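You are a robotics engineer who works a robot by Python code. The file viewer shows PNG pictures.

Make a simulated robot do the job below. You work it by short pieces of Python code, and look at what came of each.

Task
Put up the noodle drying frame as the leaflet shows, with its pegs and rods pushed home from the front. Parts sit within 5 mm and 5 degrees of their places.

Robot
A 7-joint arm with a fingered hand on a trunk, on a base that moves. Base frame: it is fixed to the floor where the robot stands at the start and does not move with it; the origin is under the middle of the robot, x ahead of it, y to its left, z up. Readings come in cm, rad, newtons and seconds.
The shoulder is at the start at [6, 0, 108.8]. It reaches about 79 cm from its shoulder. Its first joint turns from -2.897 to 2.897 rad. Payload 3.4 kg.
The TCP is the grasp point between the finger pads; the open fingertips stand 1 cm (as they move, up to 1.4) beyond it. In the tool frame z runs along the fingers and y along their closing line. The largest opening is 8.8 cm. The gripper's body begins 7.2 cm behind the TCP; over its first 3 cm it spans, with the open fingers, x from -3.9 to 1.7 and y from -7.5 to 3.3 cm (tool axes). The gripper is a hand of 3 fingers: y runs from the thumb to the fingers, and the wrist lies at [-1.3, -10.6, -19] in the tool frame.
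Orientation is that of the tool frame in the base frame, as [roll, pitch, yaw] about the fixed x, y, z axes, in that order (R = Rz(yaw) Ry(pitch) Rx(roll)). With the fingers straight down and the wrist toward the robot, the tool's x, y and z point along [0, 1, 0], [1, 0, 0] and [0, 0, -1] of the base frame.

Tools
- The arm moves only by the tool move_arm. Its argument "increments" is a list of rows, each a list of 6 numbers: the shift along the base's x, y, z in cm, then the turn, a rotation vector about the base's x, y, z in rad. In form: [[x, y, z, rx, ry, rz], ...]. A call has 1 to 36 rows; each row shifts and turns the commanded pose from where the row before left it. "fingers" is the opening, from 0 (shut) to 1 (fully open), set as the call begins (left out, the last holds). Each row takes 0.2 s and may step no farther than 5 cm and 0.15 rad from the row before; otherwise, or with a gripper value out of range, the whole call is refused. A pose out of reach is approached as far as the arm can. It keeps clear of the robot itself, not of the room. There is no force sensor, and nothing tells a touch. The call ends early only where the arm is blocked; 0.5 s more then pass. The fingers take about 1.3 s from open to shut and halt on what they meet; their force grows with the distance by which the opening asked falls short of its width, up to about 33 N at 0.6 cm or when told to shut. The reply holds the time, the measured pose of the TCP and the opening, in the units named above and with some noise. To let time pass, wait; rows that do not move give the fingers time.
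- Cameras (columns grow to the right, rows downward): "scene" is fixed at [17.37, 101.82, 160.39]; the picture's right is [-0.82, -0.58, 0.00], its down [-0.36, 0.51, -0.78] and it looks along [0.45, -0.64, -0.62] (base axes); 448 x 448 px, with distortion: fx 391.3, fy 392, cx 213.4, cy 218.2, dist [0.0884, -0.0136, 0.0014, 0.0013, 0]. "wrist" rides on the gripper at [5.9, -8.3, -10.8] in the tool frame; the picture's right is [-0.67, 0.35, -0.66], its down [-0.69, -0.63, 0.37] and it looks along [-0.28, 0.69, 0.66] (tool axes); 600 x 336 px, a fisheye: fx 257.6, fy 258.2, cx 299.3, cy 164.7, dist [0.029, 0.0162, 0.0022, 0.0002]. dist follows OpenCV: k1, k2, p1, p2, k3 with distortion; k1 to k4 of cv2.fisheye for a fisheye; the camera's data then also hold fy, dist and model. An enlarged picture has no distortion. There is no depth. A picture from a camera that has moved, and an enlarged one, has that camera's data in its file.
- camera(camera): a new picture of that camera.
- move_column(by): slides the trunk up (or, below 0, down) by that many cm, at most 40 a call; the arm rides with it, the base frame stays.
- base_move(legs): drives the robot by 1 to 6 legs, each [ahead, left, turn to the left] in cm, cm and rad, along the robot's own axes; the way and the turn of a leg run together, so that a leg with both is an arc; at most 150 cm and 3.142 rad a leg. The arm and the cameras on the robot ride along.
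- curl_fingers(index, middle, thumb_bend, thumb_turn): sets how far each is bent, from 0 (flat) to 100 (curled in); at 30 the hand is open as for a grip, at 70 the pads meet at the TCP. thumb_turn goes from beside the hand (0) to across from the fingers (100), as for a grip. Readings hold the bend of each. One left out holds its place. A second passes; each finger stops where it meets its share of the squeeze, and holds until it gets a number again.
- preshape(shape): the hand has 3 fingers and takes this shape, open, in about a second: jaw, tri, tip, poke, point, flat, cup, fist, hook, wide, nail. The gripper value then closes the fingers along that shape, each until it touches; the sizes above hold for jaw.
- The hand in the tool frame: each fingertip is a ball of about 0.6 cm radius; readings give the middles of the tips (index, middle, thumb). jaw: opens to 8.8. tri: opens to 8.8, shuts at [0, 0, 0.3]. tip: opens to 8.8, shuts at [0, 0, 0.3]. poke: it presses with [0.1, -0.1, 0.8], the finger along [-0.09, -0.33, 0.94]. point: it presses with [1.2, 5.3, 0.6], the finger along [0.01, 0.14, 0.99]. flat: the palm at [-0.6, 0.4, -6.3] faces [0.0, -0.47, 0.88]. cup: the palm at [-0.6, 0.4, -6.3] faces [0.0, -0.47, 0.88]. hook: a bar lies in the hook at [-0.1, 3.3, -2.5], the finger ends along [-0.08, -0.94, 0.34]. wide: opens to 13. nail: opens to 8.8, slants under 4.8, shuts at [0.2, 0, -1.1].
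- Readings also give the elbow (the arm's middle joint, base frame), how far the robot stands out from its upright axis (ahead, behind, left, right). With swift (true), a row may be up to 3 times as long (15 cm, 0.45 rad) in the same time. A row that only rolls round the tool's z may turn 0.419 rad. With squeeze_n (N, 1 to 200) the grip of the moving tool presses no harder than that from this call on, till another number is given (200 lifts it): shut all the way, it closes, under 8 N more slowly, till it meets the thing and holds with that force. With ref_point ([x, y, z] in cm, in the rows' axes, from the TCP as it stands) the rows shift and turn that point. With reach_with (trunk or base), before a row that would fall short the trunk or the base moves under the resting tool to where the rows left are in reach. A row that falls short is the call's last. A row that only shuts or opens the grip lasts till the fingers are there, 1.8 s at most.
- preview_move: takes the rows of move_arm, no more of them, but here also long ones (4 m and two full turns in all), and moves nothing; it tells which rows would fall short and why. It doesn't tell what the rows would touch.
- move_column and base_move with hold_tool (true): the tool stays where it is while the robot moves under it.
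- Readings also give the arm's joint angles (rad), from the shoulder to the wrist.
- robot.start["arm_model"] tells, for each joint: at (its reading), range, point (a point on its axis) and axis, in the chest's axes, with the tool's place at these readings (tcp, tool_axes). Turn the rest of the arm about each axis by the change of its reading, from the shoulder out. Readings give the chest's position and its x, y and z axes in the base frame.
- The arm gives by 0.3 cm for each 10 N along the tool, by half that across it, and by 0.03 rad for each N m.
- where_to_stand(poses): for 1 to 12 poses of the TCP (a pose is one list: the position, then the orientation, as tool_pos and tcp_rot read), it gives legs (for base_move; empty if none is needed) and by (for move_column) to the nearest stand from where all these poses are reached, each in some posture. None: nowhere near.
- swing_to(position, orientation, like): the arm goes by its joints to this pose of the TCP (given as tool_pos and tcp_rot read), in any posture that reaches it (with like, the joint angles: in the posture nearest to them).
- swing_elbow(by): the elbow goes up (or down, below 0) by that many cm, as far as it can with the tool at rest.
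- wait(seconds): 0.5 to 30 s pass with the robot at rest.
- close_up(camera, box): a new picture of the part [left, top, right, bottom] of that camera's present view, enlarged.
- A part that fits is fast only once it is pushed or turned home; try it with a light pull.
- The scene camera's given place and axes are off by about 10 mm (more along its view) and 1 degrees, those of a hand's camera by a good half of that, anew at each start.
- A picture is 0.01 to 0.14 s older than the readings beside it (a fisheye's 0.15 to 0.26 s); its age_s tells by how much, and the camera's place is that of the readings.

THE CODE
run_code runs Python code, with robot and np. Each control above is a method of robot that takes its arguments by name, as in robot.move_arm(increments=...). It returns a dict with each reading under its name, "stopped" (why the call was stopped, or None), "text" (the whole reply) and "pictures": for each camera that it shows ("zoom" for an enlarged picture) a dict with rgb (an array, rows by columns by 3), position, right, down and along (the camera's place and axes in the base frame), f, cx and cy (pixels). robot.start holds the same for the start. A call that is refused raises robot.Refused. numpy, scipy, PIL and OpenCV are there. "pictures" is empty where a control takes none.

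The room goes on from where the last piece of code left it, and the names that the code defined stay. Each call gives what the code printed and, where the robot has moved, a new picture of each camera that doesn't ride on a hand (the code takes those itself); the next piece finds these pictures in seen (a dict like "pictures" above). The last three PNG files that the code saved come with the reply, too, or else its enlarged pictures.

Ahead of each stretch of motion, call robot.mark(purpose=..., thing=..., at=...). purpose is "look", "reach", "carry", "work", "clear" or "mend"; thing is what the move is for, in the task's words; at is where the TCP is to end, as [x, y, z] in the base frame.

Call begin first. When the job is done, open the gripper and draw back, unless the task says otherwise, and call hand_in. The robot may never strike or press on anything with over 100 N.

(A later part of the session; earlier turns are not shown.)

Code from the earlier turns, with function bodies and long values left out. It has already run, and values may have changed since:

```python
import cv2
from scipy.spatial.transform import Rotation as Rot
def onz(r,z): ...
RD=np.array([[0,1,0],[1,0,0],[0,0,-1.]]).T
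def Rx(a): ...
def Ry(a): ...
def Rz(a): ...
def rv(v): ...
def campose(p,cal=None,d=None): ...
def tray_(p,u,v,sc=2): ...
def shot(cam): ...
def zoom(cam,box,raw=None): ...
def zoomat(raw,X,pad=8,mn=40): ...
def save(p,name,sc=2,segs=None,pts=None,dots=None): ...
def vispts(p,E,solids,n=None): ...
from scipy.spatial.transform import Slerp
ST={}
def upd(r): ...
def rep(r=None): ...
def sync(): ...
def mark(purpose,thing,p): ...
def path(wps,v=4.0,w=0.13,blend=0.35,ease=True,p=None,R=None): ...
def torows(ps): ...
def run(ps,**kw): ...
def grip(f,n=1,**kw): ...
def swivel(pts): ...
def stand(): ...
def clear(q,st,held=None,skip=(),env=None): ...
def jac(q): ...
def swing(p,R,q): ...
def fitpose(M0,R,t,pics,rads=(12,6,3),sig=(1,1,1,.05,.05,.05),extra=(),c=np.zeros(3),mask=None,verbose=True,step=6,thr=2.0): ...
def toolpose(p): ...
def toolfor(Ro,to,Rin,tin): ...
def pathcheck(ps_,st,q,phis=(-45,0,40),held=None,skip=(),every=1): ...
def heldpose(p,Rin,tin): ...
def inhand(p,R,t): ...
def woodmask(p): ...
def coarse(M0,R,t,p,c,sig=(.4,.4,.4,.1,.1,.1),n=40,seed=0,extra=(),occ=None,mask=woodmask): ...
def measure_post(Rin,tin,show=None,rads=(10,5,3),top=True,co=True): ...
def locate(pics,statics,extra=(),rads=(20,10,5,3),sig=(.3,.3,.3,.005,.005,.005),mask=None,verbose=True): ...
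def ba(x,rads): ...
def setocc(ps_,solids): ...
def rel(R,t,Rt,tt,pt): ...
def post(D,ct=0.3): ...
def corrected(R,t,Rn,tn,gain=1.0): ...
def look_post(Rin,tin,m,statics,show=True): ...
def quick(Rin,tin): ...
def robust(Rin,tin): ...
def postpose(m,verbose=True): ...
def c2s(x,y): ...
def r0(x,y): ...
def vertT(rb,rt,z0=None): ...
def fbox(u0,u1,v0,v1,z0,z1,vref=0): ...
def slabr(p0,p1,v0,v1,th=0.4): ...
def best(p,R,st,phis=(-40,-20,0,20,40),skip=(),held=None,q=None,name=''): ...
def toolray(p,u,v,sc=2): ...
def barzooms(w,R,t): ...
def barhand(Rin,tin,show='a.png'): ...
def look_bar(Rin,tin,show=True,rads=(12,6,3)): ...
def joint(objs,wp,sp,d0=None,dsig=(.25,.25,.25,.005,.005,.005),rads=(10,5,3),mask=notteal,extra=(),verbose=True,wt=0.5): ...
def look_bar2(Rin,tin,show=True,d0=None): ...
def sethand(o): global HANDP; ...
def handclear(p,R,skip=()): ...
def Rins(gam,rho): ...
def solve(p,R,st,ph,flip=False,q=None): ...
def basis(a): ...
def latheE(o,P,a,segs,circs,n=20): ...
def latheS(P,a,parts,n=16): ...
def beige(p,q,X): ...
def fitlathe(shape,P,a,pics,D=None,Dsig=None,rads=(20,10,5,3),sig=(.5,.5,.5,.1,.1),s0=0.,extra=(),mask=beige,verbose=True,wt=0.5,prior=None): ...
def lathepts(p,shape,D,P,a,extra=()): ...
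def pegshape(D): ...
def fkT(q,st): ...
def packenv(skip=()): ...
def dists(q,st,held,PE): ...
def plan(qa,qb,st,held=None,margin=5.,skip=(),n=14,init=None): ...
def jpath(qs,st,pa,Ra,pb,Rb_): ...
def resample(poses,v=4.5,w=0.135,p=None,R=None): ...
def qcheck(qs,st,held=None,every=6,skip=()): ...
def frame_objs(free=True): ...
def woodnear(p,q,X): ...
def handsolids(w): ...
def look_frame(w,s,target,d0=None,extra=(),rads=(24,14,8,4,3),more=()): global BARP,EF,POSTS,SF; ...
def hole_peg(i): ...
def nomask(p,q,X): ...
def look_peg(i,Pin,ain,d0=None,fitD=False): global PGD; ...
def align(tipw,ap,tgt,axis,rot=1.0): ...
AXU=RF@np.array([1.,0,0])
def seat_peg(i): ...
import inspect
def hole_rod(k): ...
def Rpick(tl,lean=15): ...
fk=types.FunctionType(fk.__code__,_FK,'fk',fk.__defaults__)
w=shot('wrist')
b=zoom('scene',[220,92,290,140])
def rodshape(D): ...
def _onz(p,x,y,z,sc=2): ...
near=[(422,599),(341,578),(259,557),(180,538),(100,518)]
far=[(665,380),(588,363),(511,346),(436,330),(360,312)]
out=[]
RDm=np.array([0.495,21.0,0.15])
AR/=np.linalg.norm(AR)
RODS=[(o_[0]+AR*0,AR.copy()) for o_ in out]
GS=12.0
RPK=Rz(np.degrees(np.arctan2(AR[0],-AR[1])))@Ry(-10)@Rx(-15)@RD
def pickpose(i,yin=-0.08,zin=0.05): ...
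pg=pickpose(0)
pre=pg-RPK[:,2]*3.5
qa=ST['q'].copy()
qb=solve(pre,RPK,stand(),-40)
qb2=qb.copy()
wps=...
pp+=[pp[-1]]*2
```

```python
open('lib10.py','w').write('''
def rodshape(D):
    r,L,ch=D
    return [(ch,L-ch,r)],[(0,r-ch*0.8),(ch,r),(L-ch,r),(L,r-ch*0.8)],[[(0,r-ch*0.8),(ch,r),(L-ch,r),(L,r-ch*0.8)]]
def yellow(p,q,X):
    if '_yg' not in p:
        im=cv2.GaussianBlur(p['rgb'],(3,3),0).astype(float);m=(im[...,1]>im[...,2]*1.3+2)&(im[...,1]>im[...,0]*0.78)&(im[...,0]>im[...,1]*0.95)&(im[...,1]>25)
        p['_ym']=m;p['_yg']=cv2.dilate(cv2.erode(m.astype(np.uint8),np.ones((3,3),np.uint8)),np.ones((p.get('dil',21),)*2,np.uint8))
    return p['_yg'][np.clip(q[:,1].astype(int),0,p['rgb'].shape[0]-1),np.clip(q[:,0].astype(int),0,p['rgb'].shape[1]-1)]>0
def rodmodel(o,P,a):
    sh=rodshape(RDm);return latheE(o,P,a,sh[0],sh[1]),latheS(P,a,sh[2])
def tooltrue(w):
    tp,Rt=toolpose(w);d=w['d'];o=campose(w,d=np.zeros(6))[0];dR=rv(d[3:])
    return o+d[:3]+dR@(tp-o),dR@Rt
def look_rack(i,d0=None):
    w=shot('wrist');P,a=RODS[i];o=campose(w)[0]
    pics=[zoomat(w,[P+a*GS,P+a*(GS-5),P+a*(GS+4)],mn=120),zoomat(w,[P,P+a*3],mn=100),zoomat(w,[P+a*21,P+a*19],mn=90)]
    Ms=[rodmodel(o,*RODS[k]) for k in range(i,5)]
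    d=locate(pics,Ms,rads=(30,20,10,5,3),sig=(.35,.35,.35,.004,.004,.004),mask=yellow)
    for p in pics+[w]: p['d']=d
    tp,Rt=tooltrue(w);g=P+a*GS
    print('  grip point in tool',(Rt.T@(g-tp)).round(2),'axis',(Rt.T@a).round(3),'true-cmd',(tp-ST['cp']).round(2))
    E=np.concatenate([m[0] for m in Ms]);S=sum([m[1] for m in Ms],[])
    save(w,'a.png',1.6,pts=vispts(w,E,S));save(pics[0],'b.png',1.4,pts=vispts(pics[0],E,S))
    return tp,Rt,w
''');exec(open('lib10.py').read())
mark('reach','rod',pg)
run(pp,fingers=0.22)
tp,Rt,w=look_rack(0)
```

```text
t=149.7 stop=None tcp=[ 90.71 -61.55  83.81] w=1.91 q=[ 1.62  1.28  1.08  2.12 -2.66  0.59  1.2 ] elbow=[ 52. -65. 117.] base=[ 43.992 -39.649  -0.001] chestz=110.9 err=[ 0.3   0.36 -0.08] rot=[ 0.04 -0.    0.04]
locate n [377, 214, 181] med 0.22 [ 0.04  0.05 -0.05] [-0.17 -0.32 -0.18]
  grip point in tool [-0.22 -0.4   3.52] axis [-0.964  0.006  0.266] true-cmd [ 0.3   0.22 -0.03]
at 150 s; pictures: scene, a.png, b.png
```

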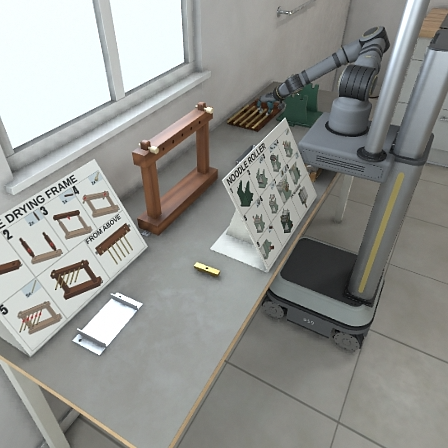

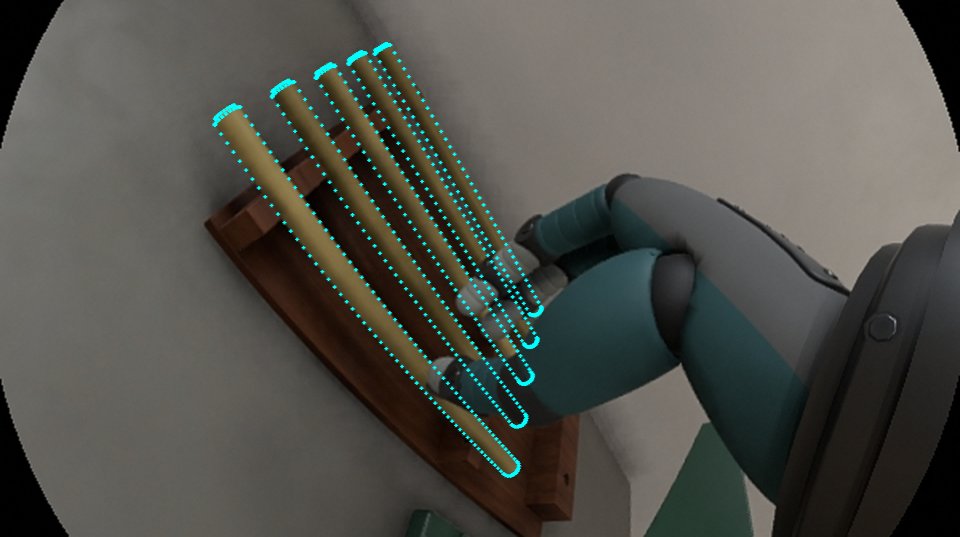

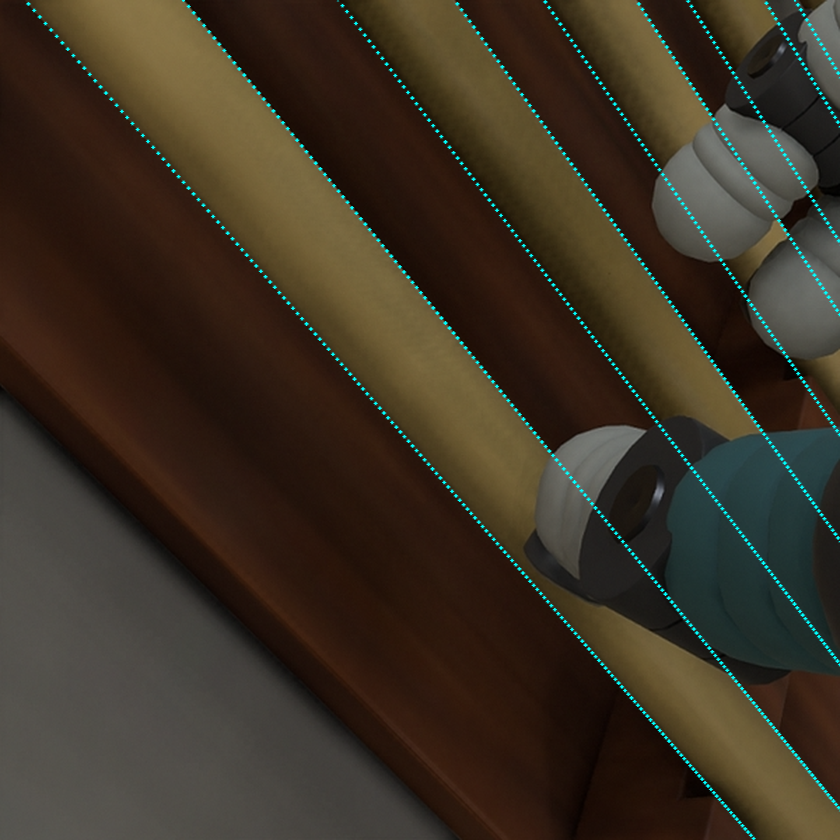

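```python
off=tp-ST['cp'];pc=pg-off
run([(pc-RPK[:,2]*2.2,RPK),(pc-RPK[:,2]*0.9,RPK),(pc-RPK[:,2]*0.2,RPK),(pc,RPK),(pc,RPK),(pc,RPK)])
tp,Rt,w=look_rack(0)
print(ST['r']['fingertips'])
```

```text
t=151.0 stop=None tcp=[ 90.84 -62.88  80.64] w=1.91 q=[ 1.61  1.38  1.03  2.03 -2.75  0.57  1.19] elbow=[ 52. -66. 114.] base=[ 43.992 -39.649  -0.001] chestz=110.9 err=[0.16 0.17 0.05] rot=[ 0.04 -0.    0.04]
locate n [262, 188, 77] med 0.25 [-0.04  0.15  0.01] [-0.15 -0.27 -0.09]
  grip point in tool [-0.09  0.02  0.35] axis [-0.964  0.005  0.265] true-cmd [0.16 0.39 0.21]
[[0.51, 1.56, 0.34], [-0.93, 1.56, 0.37], [-0.05, -1.63, 0.32]]
at 151 s; pictures: scene, a.png, b.png
```

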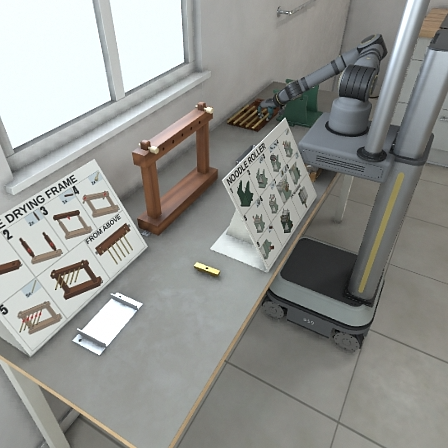

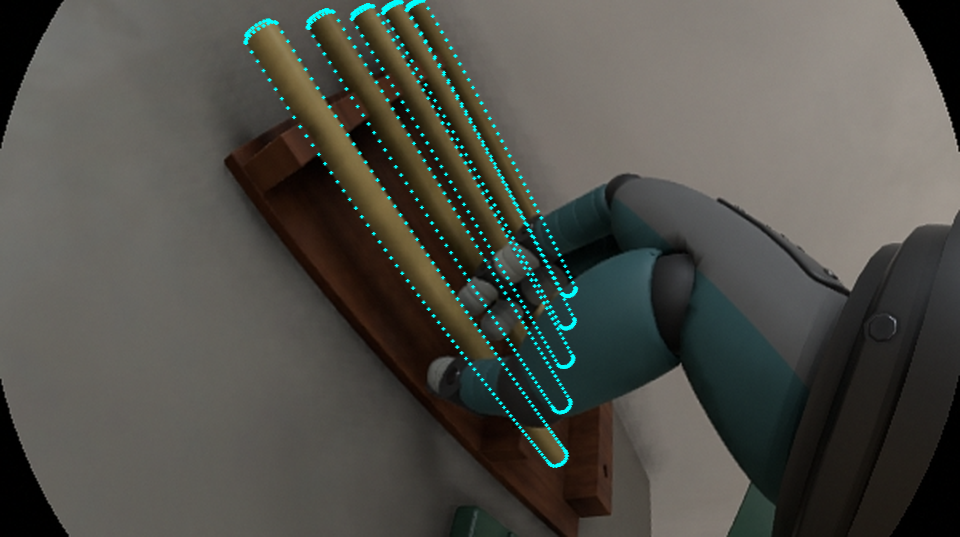

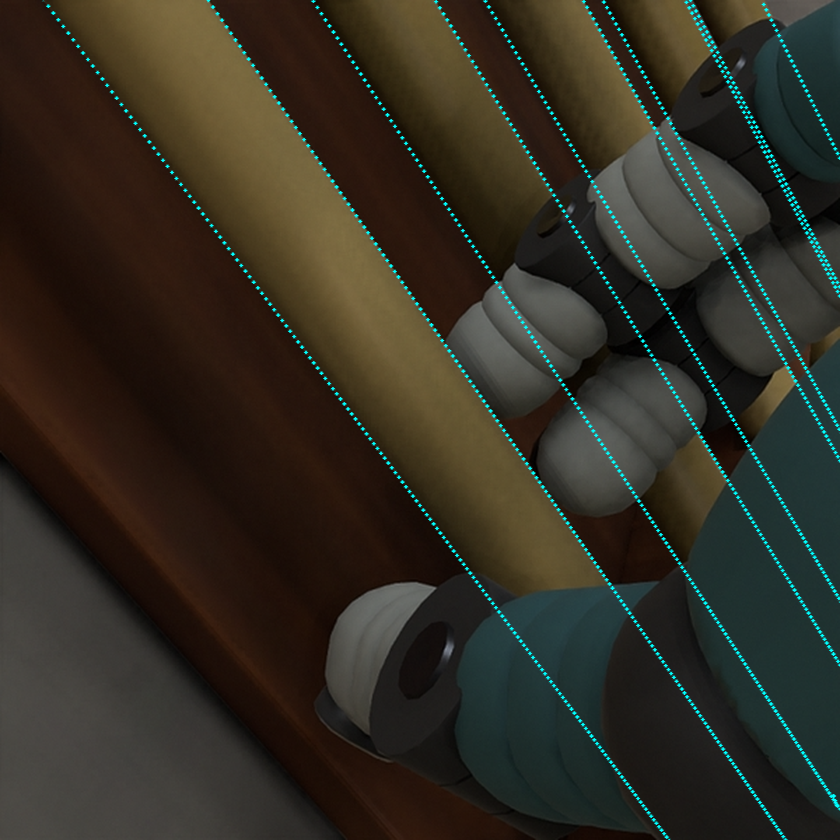

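```python
pc=ST['cp']+RPK@[0,0.08,0.36]
run([(pc,RPK),(pc,RPK)])
grip(0.035,squeeze_n=12)
print(ST['r']['fingertips'])
open('lib11.py','w').write('''
def inhand(w,Pin,ain,extra=(),more=()):
    tp,Rt=toolpose(w) if w.get('d') is None else tooltrue(w);P,a=tp+Rt@Pin,Rt@ain
    pics=[zoomat(w,[P+a*(GS-1),P+a*(GS-6)],mn=110),zoomat(w,[P,P+a*3],mn=100),zoomat(w,[P+a*21,P+a*19.5],mn=70)]
    for p in pics: p['d']=w.get('d')
    P,a=fitlathe(rodshape,P,a,pics+list(more),RDm,sig=(.15,.15,.15,.04,.04),s0=GS,mask=yellow,rads=(24,14,8,4,3),extra=extra)
    Pin,ain=Rt.T@(P-tp),Rt.T@a;print('  in hand: grip point',(Pin+ain*GS).round(2),'axis',ain.round(3))
    return P,a,Pin,ain,pics
''');exec(open('lib11.py').read())
w=shot('wrist');ain=RPK.T@AR;Pin=np.array([-0.09,-0.06,0.0])-ain*GS
P,a,Pin,ain,pics=inhand(w,Pin,ain)
save(w,'a.png',1.6,pts=lathepts(w,rodshape,RDm,P,a));save(pics[0],'b.png',1.4,pts=lathepts(pics[0],rodshape,RDm,P,a))
```

```text
t=151.6 stop=None tcp=[ 90.78 -62.83  80.41] w=1.91 q=[ 1.6   1.4   1.02  2.02 -2.76  0.57  1.19] elbow=[ 52. -66. 114.] base=[ 43.992 -39.649  -0.001] chestz=110.9 err=[-0.04  0.31  0.14] rot=[-0.07  0.   -0.02]
t=153.1 stop=None tcp=[ 90.78 -62.8   80.4 ] w=0.54 q=[ 1.6   1.4   1.02  2.02 -2.76  0.57  1.19] elbow=[ 52. -66. 114.] base=[ 43.992 -39.649  -0.001] chestz=110.9 err=[-0.04  0.34  0.13] rot=[ 0.04 -0.    0.04]
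[[0.48, 0.67, 0.16], [-0.87, 0.53, 0.08], [-0.02, -0.1, 0.04]]
lathe n [75, 76, 0] med 0.93 shift [0.08 0.05 0.13] tilt 3.0 sd [0.12 0.1  0.09]
  in hand: grip point [-0.07  0.04 -0.12] axis [-0.972  0.044  0.231]
at 153 s; pictures: scene, a.png, b.png
```

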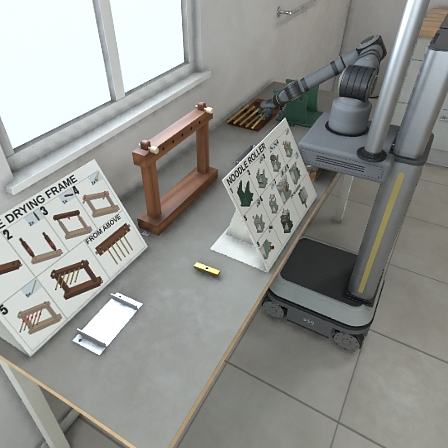

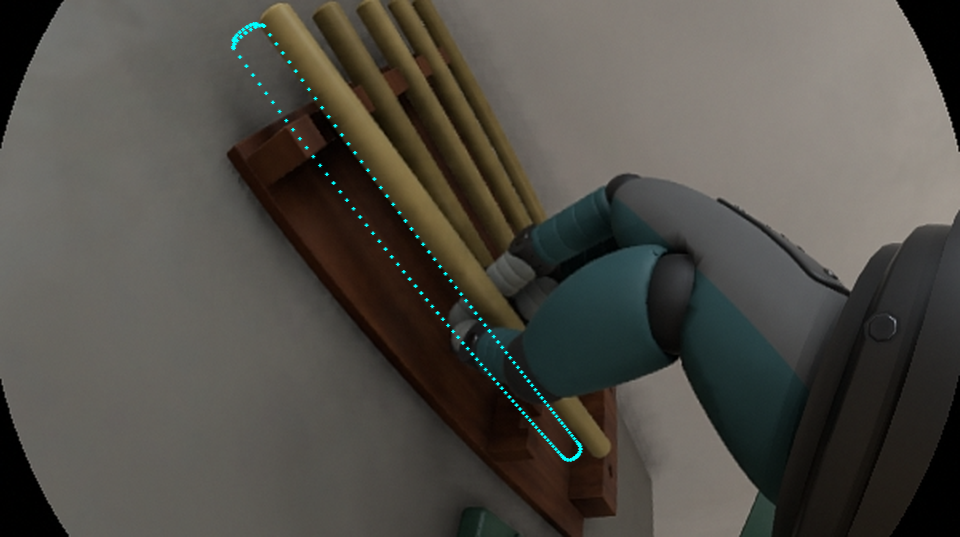

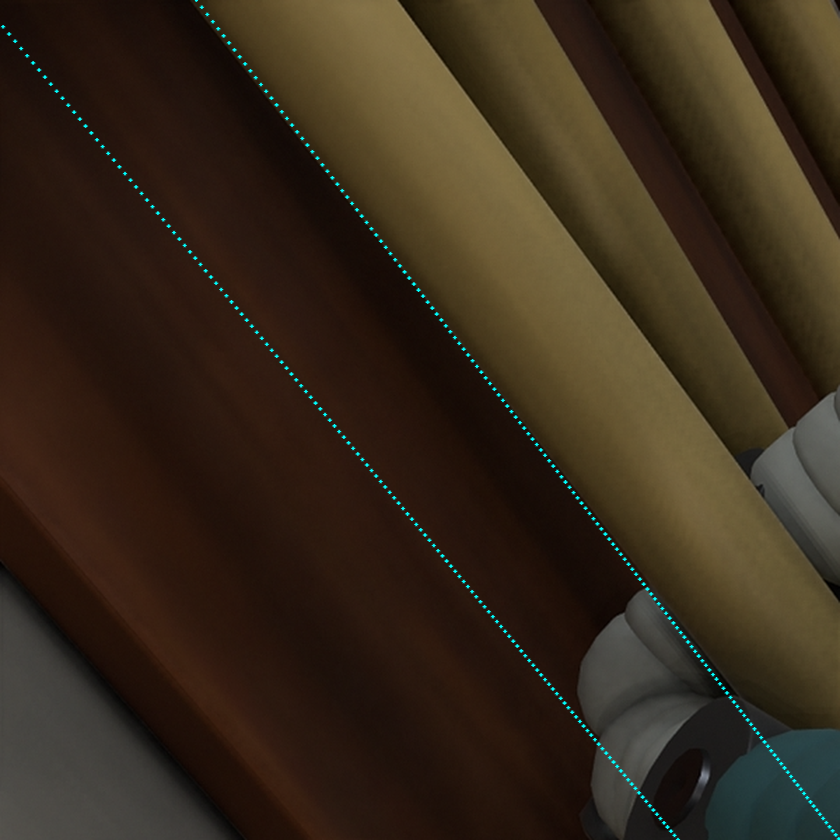

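```python
s=shot('scene');tp,Rt=toolpose(w)
ain=RPK.T@AR;Pin=np.array([-0.3,0.1,-1.15])-ain*GS
b=zoomat(s,[tp+Rt@Pin,tp+Rt@(Pin+ain*21)],pad=8,mn=40)
P,a,Pin,ain,pics=inhand(w,Pin,ain,more=[b])
save(w,'a.png',1.6,pts=lathepts(w,rodshape,RDm,P,a));save(b,'c.png',2,pts=lathepts(b,rodshape,RDm,P,a))
c_=zoomat(w,[tp],mn=110);save(c_,'b.png',1.4)
print(ST['r']['bend'])
```

```text
lathe n [43, 72, 94, 117] med 0.92 shift [-0.21 -0.04 -0.09] tilt 0.6 sd [0.08 0.02 0.05]
  in hand: grip point [-0.33 -0.12 -1.09] axis [-0.967 -0.011  0.256]
[70.0, 71.0, 73.0, 100.0]
at 153 s; pictures: a.png, c.png, b.png
```

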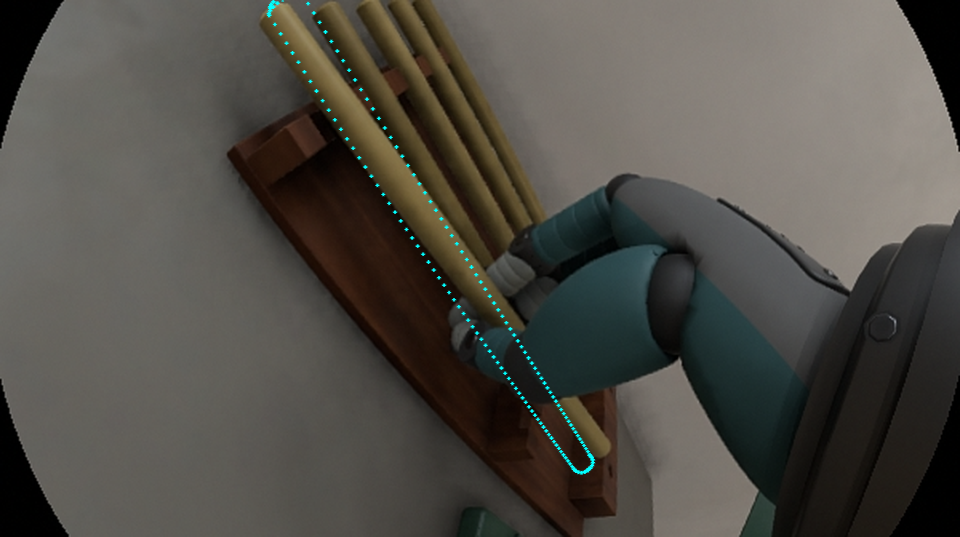

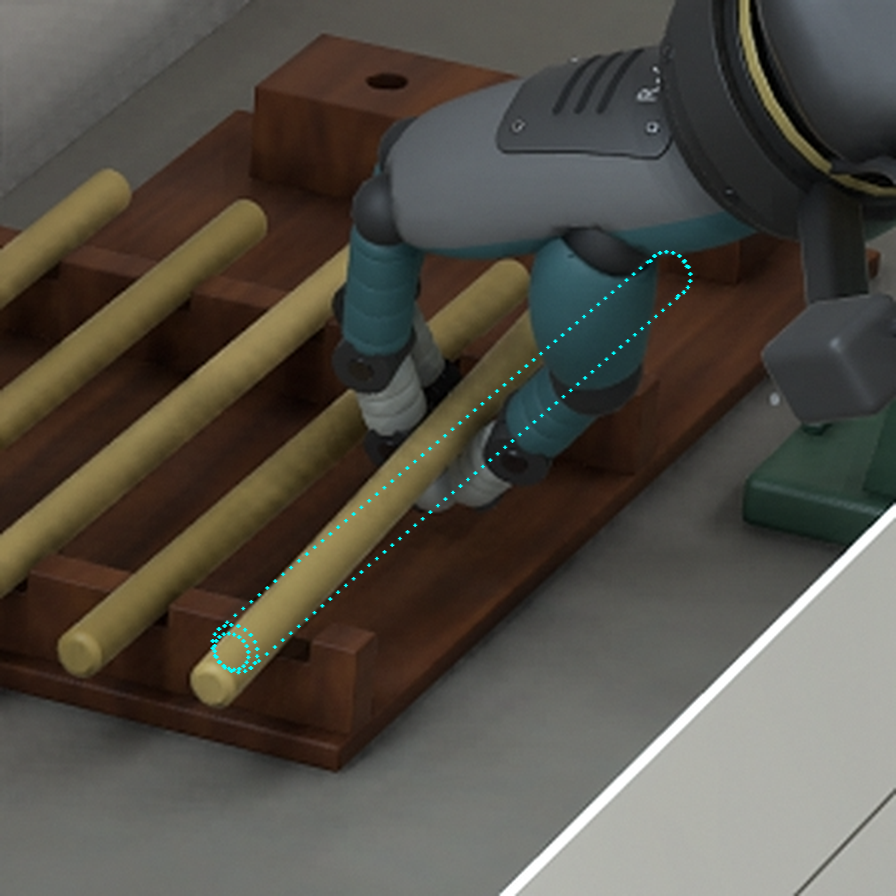

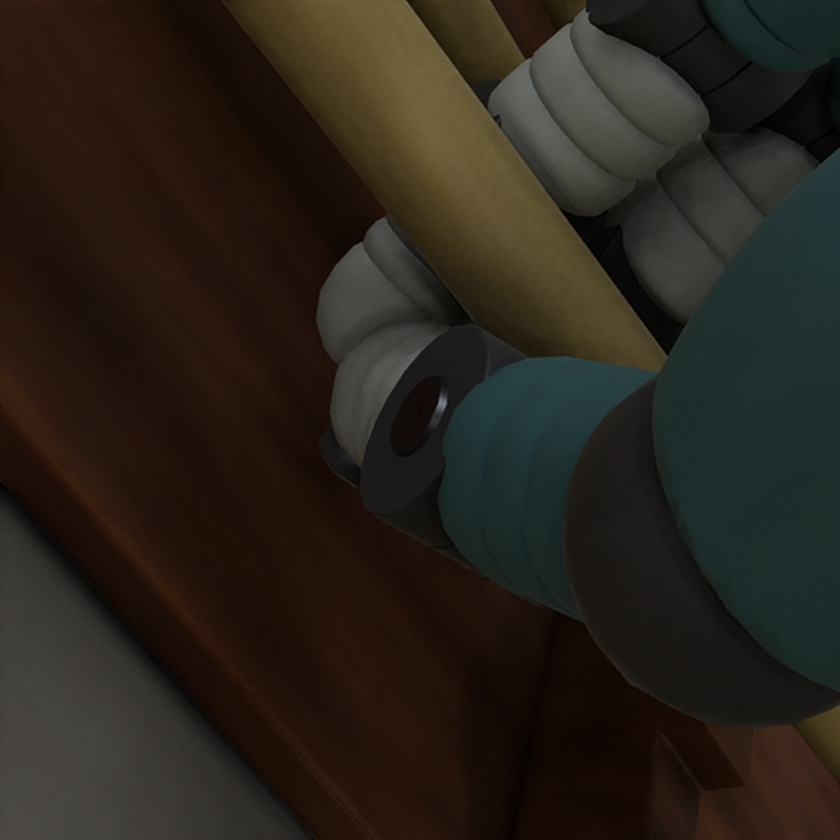

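```python
def rayp(p,x,y,sc): return tray_(p,x,y,sc)
def closest(rays):
    A=np.zeros((3,3));B=np.zeros(3)
    for o,dv in rays: dv=dv/np.linalg.norm(dv);M=np.eye(3)-np.outer(dv,dv);A+=M;B+=M@o
    return np.linalg.solve(A,B)
w['d']=np.array([-0.04,0.12,0.01,-0.0026,-0.0047,-0.0016])
Pr=closest([rayp(b,212,684,2),rayp(w,277,14,1.6)]);print(Pr)
o,dv=rayp(w,600,448,1.6);dv/=np.linalg.norm(dv)
ts=np.linspace(5,30,500);X=o+ts[:,None]*dv;e=abs(np.linalg.norm(X-Pr,axis=1)-21);k=np.argmin(e+(ts<12)*10);print(X[k],e[k])
tp,Rt=tooltrue(w);a=(X[k]-Pr)/np.linalg.norm(X[k]-Pr)
P,a,Pin,ain,pics=inhand(w,Rt.T@(Pr-tp),Rt.T@a,more=[b]);print(P,a,P+a*21)
save(w,'a.png',1.6,pts=lathepts(w,rodshape,RDm,P,a));save(b,'c.png',2,pts=lathepts(b,rodshape,RDm,P,a))
c_=zoomat(w,[P+a*2.5],mn=110);save(c_,'b.png',1.4)
```

```text
[ 91.362 -50.948  80.629]
[ 90.978 -71.872  82.253] 0.00918967867483289
lathe n [288, 209, 298, 156] med 0.33 shift [-0.14  0.13  0.1 ] tilt 0.7 sd [0.01 0.01 0.01]
  in hand: grip point [-0.3   0.37 -1.19] axis [-0.983  0.012  0.181]
[ 91.345 -50.824  80.633] [-0.029 -0.996  0.085] [ 90.745 -71.739  82.421]
at 153 s; pictures: a.png, c.png, b.png
```

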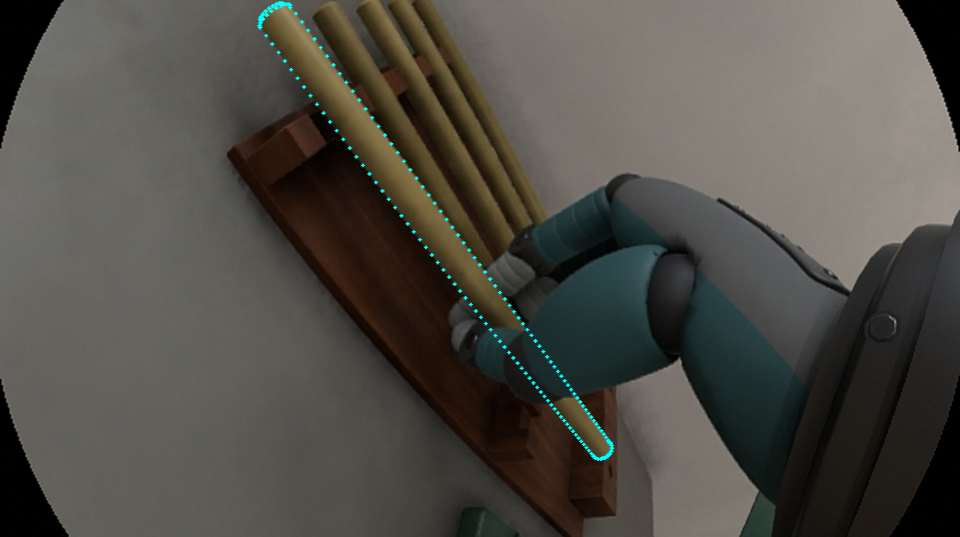

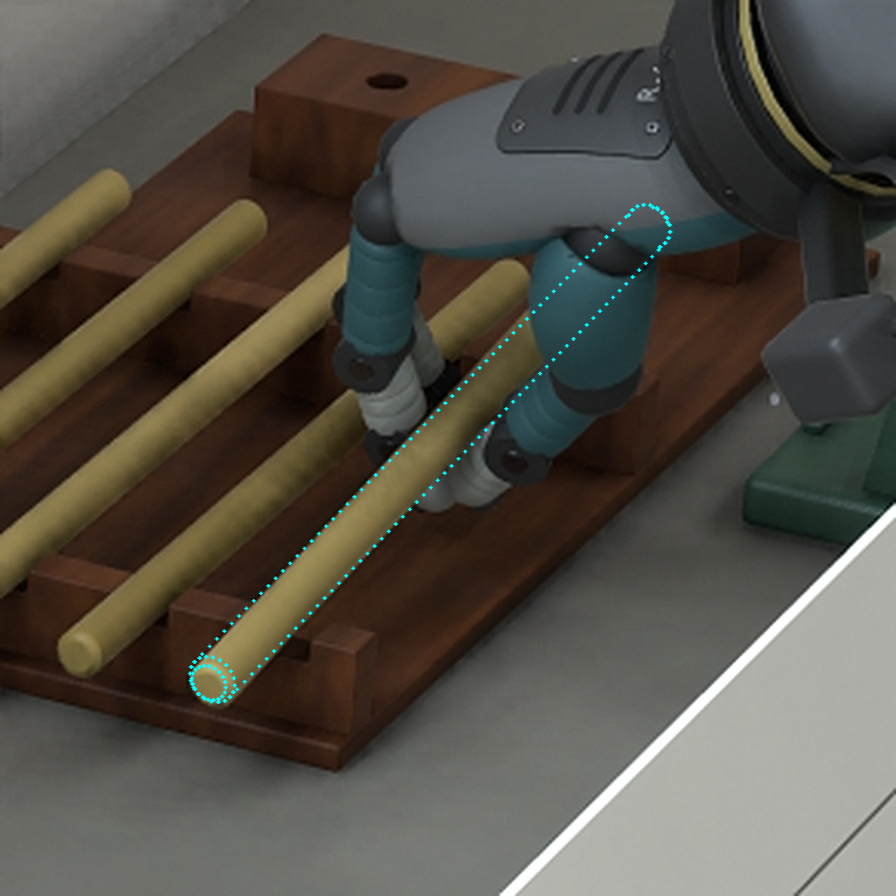

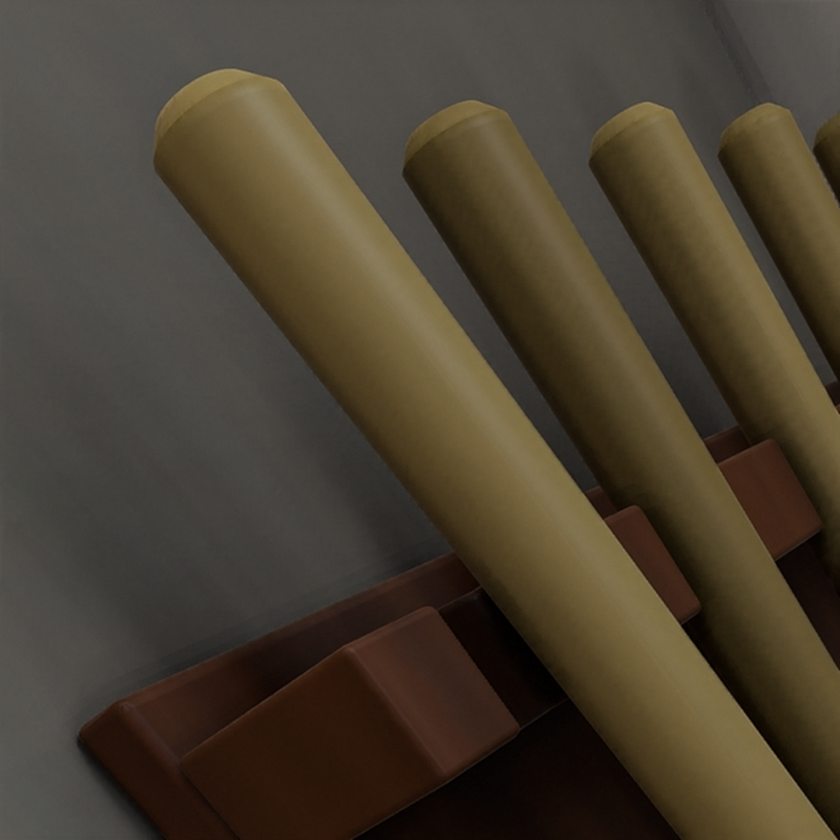

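```python
mark('mend','rod',ST['cp']+[0,0,-0.3])
pc=ST['cp']+[0,0,-0.3]
run([(pc,RPK)])
grip(0.22)
robot.wait(seconds=0.5)
tp,Rt,w=look_rack(0)
s=shot('scene');b=zoomat(s,[RODS[0][0],RODS[0][0]+AR*21],pad=8,mn=40);save(b,'c.png',2,pts=np.vstack([lathepts(b,rodshape,RDm,*r_) for r_ in RODS]))
```

```text
t=153.9 stop=None tcp=[ 91.05 -62.93  80.02] w=0.38 q=[ 1.6   1.41  1.02  2.01 -2.77  0.56  1.19] elbow=[ 52. -66. 114.] base=[ 43.992 -39.649  -0.001] chestz=110.9 err=[0.23 0.21 0.05] rot=[ 0.04 -0.    0.04]
t=155.4 stop=None tcp=[ 90.94 -63.07  80.1 ] w=1.99 q=[ 1.6   1.41  1.02  2.02 -2.77  0.57  1.19] elbow=[ 52. -66. 113.] base=[ 43.992 -39.649  -0.001] chestz=110.9 err=[0.13 0.07 0.13] rot=[-0.02 -0.11 -0.04]
locate n [246, 132, 77] med 0.32 [-0.2   0.04 -0.01] [-0.26 -0.18  0.14]
  grip point in tool [-0.02  0.3  -0.33] axis [-0.964 -0.004  0.267] true-cmd [-0.14  0.24  0.16]
at 156 s; pictures: scene, a.png, b.png, c.png
```

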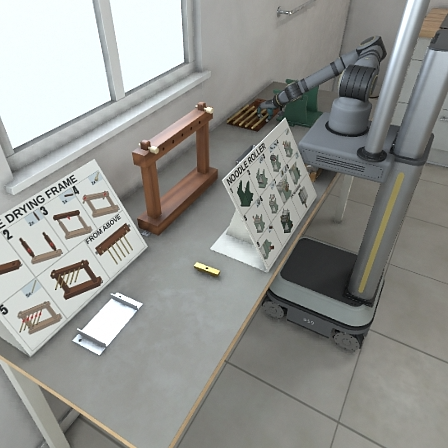

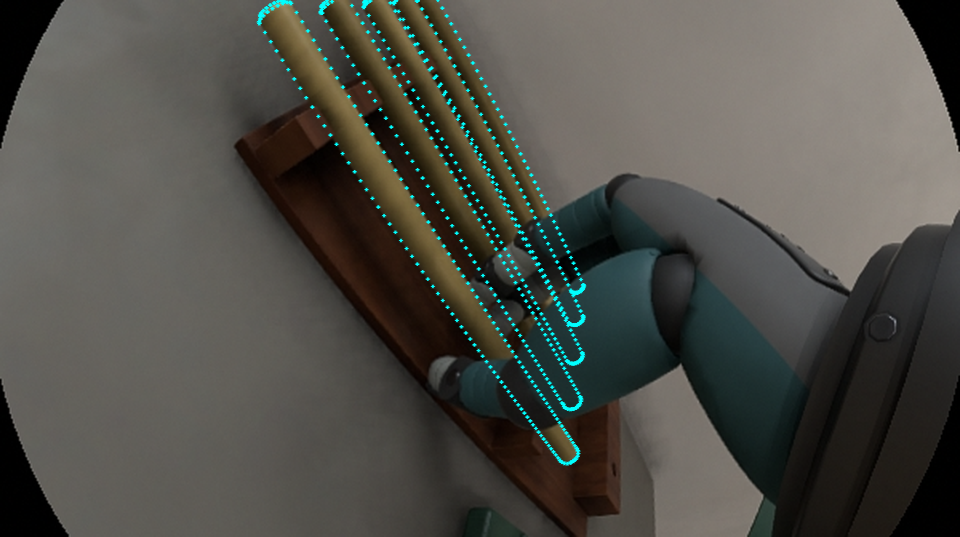

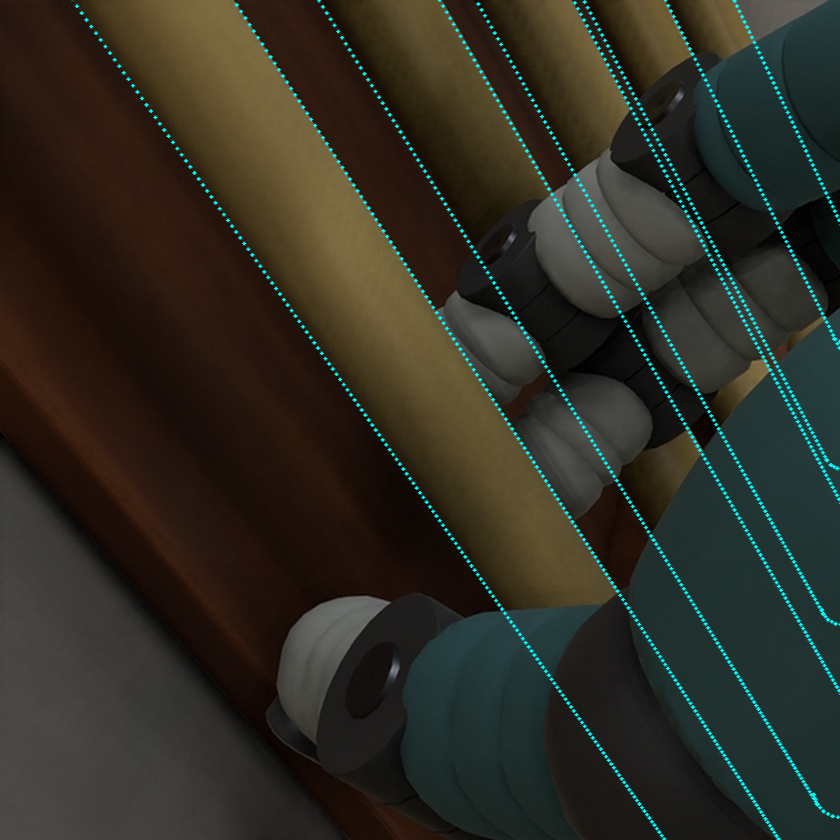

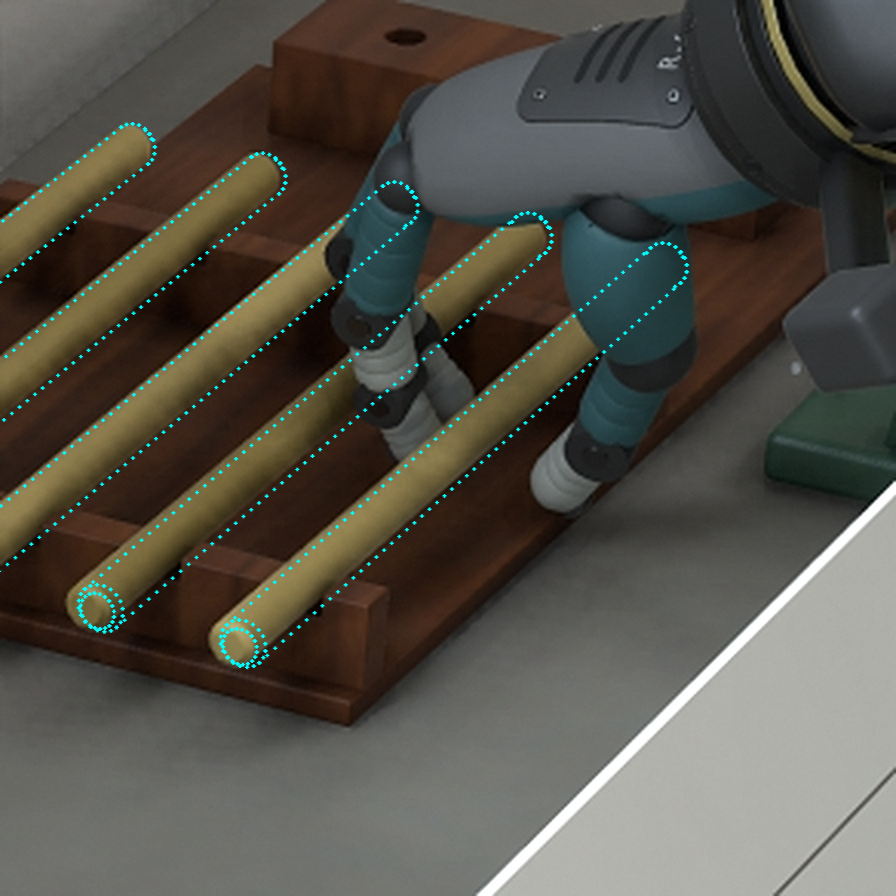

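```python
open('lib12.py','w').write('''
def fit_rack(i0,s=None):
    """refit rods i0.. as one rigid group (shift u,v and yaw) in the scene picture"""
    global RODS,AR
    s=s or shot('scene');b=zoomat(s,[RODS[i0][0],RODS[i0][0]+AR*21,RODS[4][0],RODS[4][0]+AR*21],pad=6,mn=40);o=campose(b)[0]
    Ms=[rodmodel(o,*RODS[k]) for k in range(i0,5)];M0=(np.concatenate([m[0] for m in Ms]),sum([m[1] for m in Ms],[]))
    c=np.mean([RODS[k][0]+AR*10.5 for k in range(i0,5)],0)
    R,t=fitpose(M0,np.eye(3),np.zeros(3),[b],rads=(8,5,3),sig=(.3,.3,.001,1e-4,1e-4,.02),c=c,mask=yellow)
    RODS=[(R@P+t,R@a) for P,a in RODS];AR=RODS[4][1].copy();return b
''');exec(open('lib12.py').read())
b=fit_rack(0);print([r_[0].round(2) for r_ in RODS],AR)
save(b,'c.png',2,pts=np.vstack([lathepts(b,rodshape,RDm,*r_) for r_ in RODS]))
def Rpk(tl,lean): return Rz(np.degrees(np.arctan2(AR[0],-AR[1])))@Ry(-tl)@Rx(-lean)@RD
sethand(2.0)
for lean in(0,4,8):
  for tl in(10,15):
    for i in(0,4):
        R=Rpk(tl,lean);p=RODS[i][0]+AR*10.5+[0,0,.3];s_=''
        for phi in(-70,-50,-30):
            q=solve(p,R,stand(),phi);s_+=' |%d %s %s'%(phi,q[[3,4,5,6]].round(1),clear(q,stand(),skip=('tray','table'))[0])
        print(lean,tl,i,s_)
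    R=Rz(90)@Rpk(tl,lean);p=hole_rod(0)+AXU*-6.5;print('   ins',solve(p,R,stand(),-30))
```

```text
fit n [557] med 0.23 shift [ 0.17 -0.01 -0.  ] rot [ 0.    0.   -0.24] sd [0.02 0.06 0.  ]
[array([ 91.36, -50.82,  80.5 ]), array([ 94.54, -50.91,  80.5 ]), array([ 97.75, -51.02,  80.5 ]), array([100.92, -51.07,  80.5 ]), array([104.13, -51.17,  80.5 ])] [-0.024 -1.    -0.   ]
0 10 0  |-70 [ 2.  -2.3  0.3  0.8] (1.5, 'g1p', 'wrist') |-50 [ 2.  -2.9  0.2  1.7] (1.5, 'g1p', 'wrist') |-30 [2.  2.4 0.3 2.9] (1.5, 'g1p', 'wrist')
0 10 4  |-70 [ 1.4 -1.8  0.3  0.5] (1.7, 'wall', 'finger') |-50 [ 1.4 -1.7  0.1  0.7] (1.7, 'wall', 'finger') |-30 [ 1.4  1.8  0.1 -2.6] (1.7, 'wall', 'finger')
   ins [-0.707  1.076  0.592  0.686 -0.019  0.78  -0.708]
0 15 0  |-70 [ 2.  -2.6  0.3  1.1] (1.3, 'g1p', 'wrist') |-50 [2.  2.9 0.2 2.2] (1.3, 'g1p', 'wrist') |-30 [2.  2.4 0.4 2.9] (1.3, 'g1p', 'wrist')
0 15 4  |-70 [ 1.5 -2.1  0.3  0.7] (1.6, 'g1h', 'wrist') |-50 [ 1.5 -2.8  0.1  1.7] (1.6, 'g1h', 'wrist') |-30 [ 1.5  2.2  0.2 -3. ] (1.6, 'g1h', 'wrist')
   ins [-0.631  1.015  0.619  0.863  0.099  0.629 -0.819]
4 10 0  |-70 [ 2.  -2.5  0.4  1. ] (2.7, 'g1p', 'wrist') |-50 [ 2.  -2.9  0.3  1.7] (2.7, 'g1p', 'wrist') |-30 [2.  2.7 0.3 2.6] (2.7, 'g1p', 'wrist')
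4 10 4  |-70 [ 1.5 -2.1  0.4  0.7] (1.7, 'wall', 'finger') |-50 [ 1.5 -2.1  0.2  1. ] (1.7, 'wall', 'finger') |-30 [1.5 3.  0.1 2.4] (1.7, 'wall', 'finger')
   ins [-0.688  1.024  0.612  0.794 -0.105  0.69  -0.67 ]
4 15 0  |-70 [ 2.  -2.8  0.4  1.2] (2.5, 'g1p', 'wrist') |-50 [2.  3.  0.3 2. ] (2.5, 'g1p', 'wrist') |-30 [2.  2.6 0.4 2.7] (2.5, 'g1p', 'wrist')
4 15 4  |-70 [ 1.5 -2.3  0.3  0.9] (2.1, 'wall', 'finger') |-50 [ 1.5 -2.8  0.2  1.6] (2.1, 'wall', 'finger') |-30 [1.5 2.7 0.2 2.8] (2.1, 'wall', 'finger')
   ins [-0.618  0.974  0.637  0.947  0.01   0.543 -0.774]
8 10 0  |-70 [ 2.  -2.6  0.5  1. ] (3.9, 'g1p', 'wrist') |-50 [ 2.  -2.9  0.4  1.6] (3.9, 'g1p', 'wrist') |-30 [2.  2.9 0.4 2.4] (3.9, 'g1p', 'wrist')
8 10 4  |-70 [ 1.5 -2.2  0.5  0.8] (1.7, 'wall', 'finger') |-50 [ 1.5 -2.3  0.3  1.2] (1.7, 'wall', 'finger') |-30 [ 1.5 -2.9  0.2  2. ] (1.7, 'wall', 'finger')
   ins [-0.675  0.983  0.63   0.882 -0.209  0.611 -0.611]
8 15 0  |-70 [ 2.1 -2.9  0.5  1.3] (3.8, 'g1p', 'wrist') |-50 [2.1 3.1 0.4 1.9] (3.7, 'g1p', 'wrist') |-30 [2.1 2.7 0.5 2.5] (3.7, 'g1p', 'wrist')
8 15 4  |-70 [ 1.5 -2.5  0.4  1. ] (2.0, 'wall', 'finger') |-50 [ 1.5 -2.8  0.3  1.6] (2.0, 'wall', 'finger') |-30 [1.5 3.  0.3 2.4] (2.0, 'wall', 'finger')
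   ins [-0.608  0.941  0.655  1.02  -0.107  0.464 -0.699]
at 156 s; pictures: c.png
```

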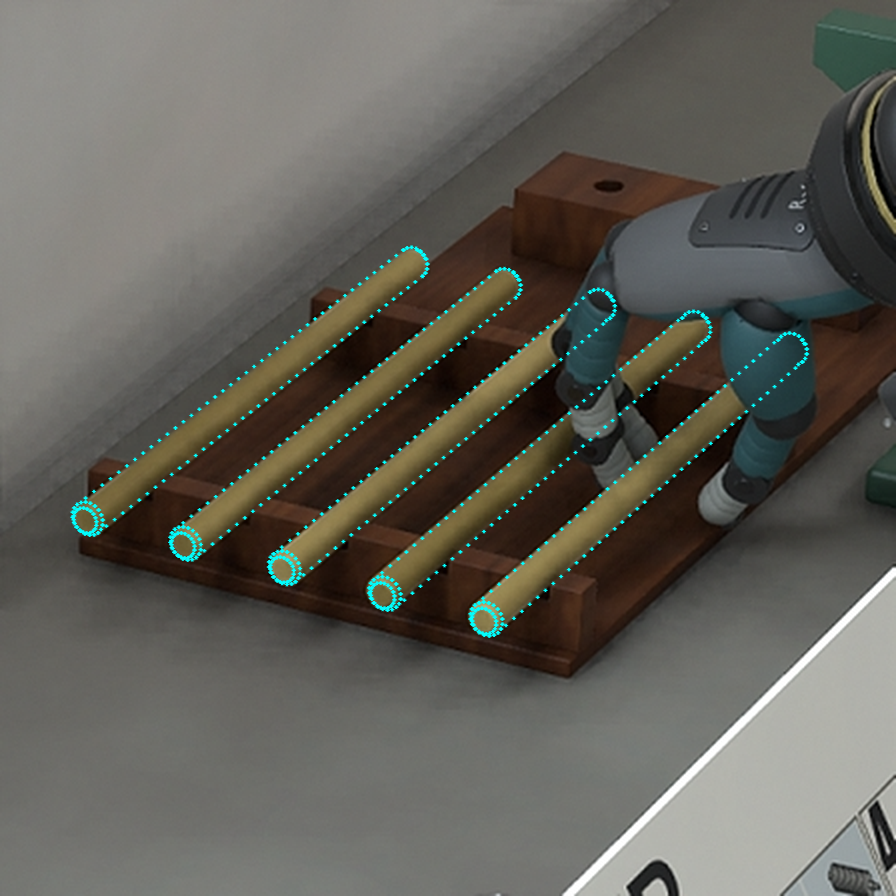

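```python
GS=10.35;RPK=Rpk(10,4)
tp,Rt,w=look_rack(0);off=tp-ST['cp']
pg=pickpose(0,yin=0.0,zin=0.36);pc=pg-off;print(pg,off)
mark('mend','rod',pc)
run(path([(pc,RPK)],w=0.08,v=1.0)+[(pc,RPK)]*2)
tp,Rt,w=look_rack(0);print(ST['r']['fingertips'])
```

```text
locate n [406, 158, 77] med 0.34 [-0.03  0.05 -0.  ] [-0.2  -0.25  0.03]
  grip point in tool [ 1.57  0.16 -0.78] axis [-0.964 -0.004  0.265] true-cmd [0.17 0.25 0.18]
[ 91.053 -61.142  80.854] [0.167 0.25  0.176]
t=157.5 stop=None tcp=[ 91.12 -61.18  80.72] w=1.95 q=[ 1.63  1.37  1.03  1.99 -2.56  0.37  1.12] elbow=[ 52. -66. 114.] base=[ 43.992 -39.649  -0.001] chestz=110.9 err=[0.23 0.21 0.04] rot=[ 0.15 -0.16  0.27]
locate n [218, 195, 153] med 0.25 [-0.2   0.16 -0.08] [-0.36 -0.32  0.05]
  grip point in tool [-0.04  0.17  0.25] axis [-0.997 -0.005  0.08 ] true-cmd [0.02 0.29 0.04]
[[0.56, 1.56, 0.39], [-0.83, 1.58, 0.3], [-0.09, -1.67, 0.26]]
at 158 s; pictures: scene, a.png, b.png
```

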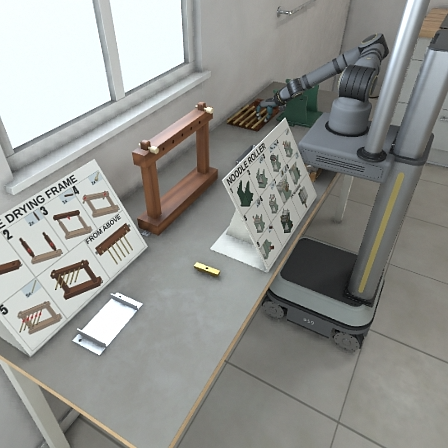

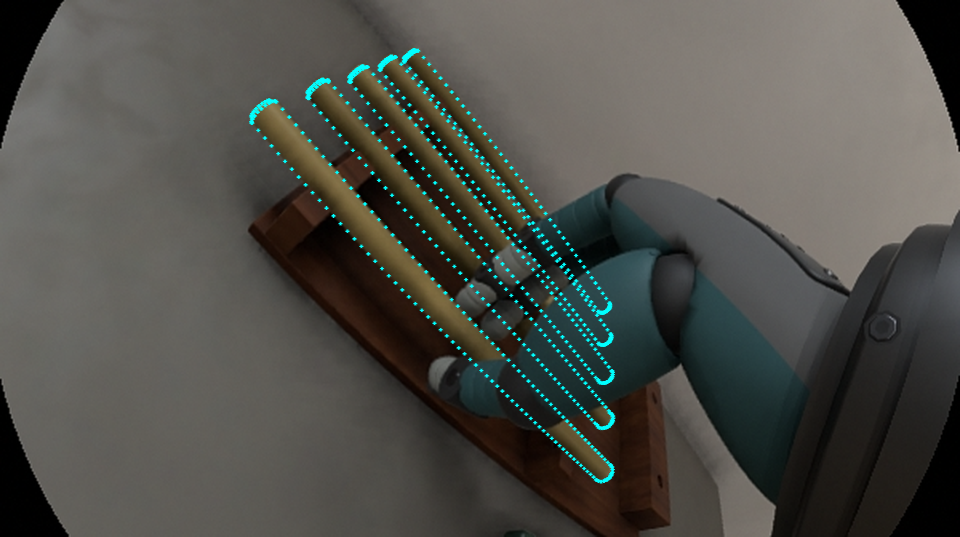

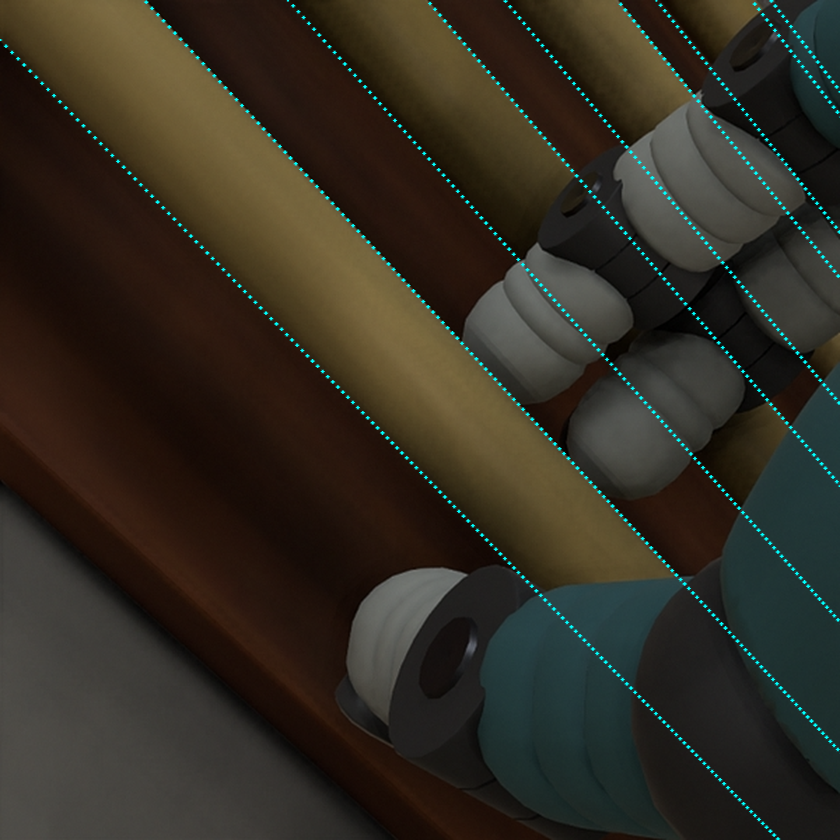

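```python
def ballpts(p,C,r=0.6):
    o=campose(p)[0];X=[]
    for c in C:
        dv=(c-o)/np.linalg.norm(c-o);e1,e2=basis(dv);t=np.arange(36)*np.pi/18;X.append(c+r*(np.outer(np.cos(t),e1)+np.outer(np.sin(t),e2)))
    return np.vstack(X)
tips=np.array([[0.52,1.57,0.35],[-0.88,1.57,0.33],[-0.05,-1.65,0.3]])
C=tp+tips@Rt.T;c_=zoomat(w,C,pad=14,mn=80);c_['d']=w['d']
save(c_,'b.png',1.5,pts=ballpts(c_,C))
s=shot('scene');b=zoomat(s,C,mn=22);save(b,'c.png',1.8,pts=np.r_[ballpts(b,C),lathepts(b,rodshape,RDm,*RODS[0])])
```

```text
at 158 s; pictures: b.png, c.png
```

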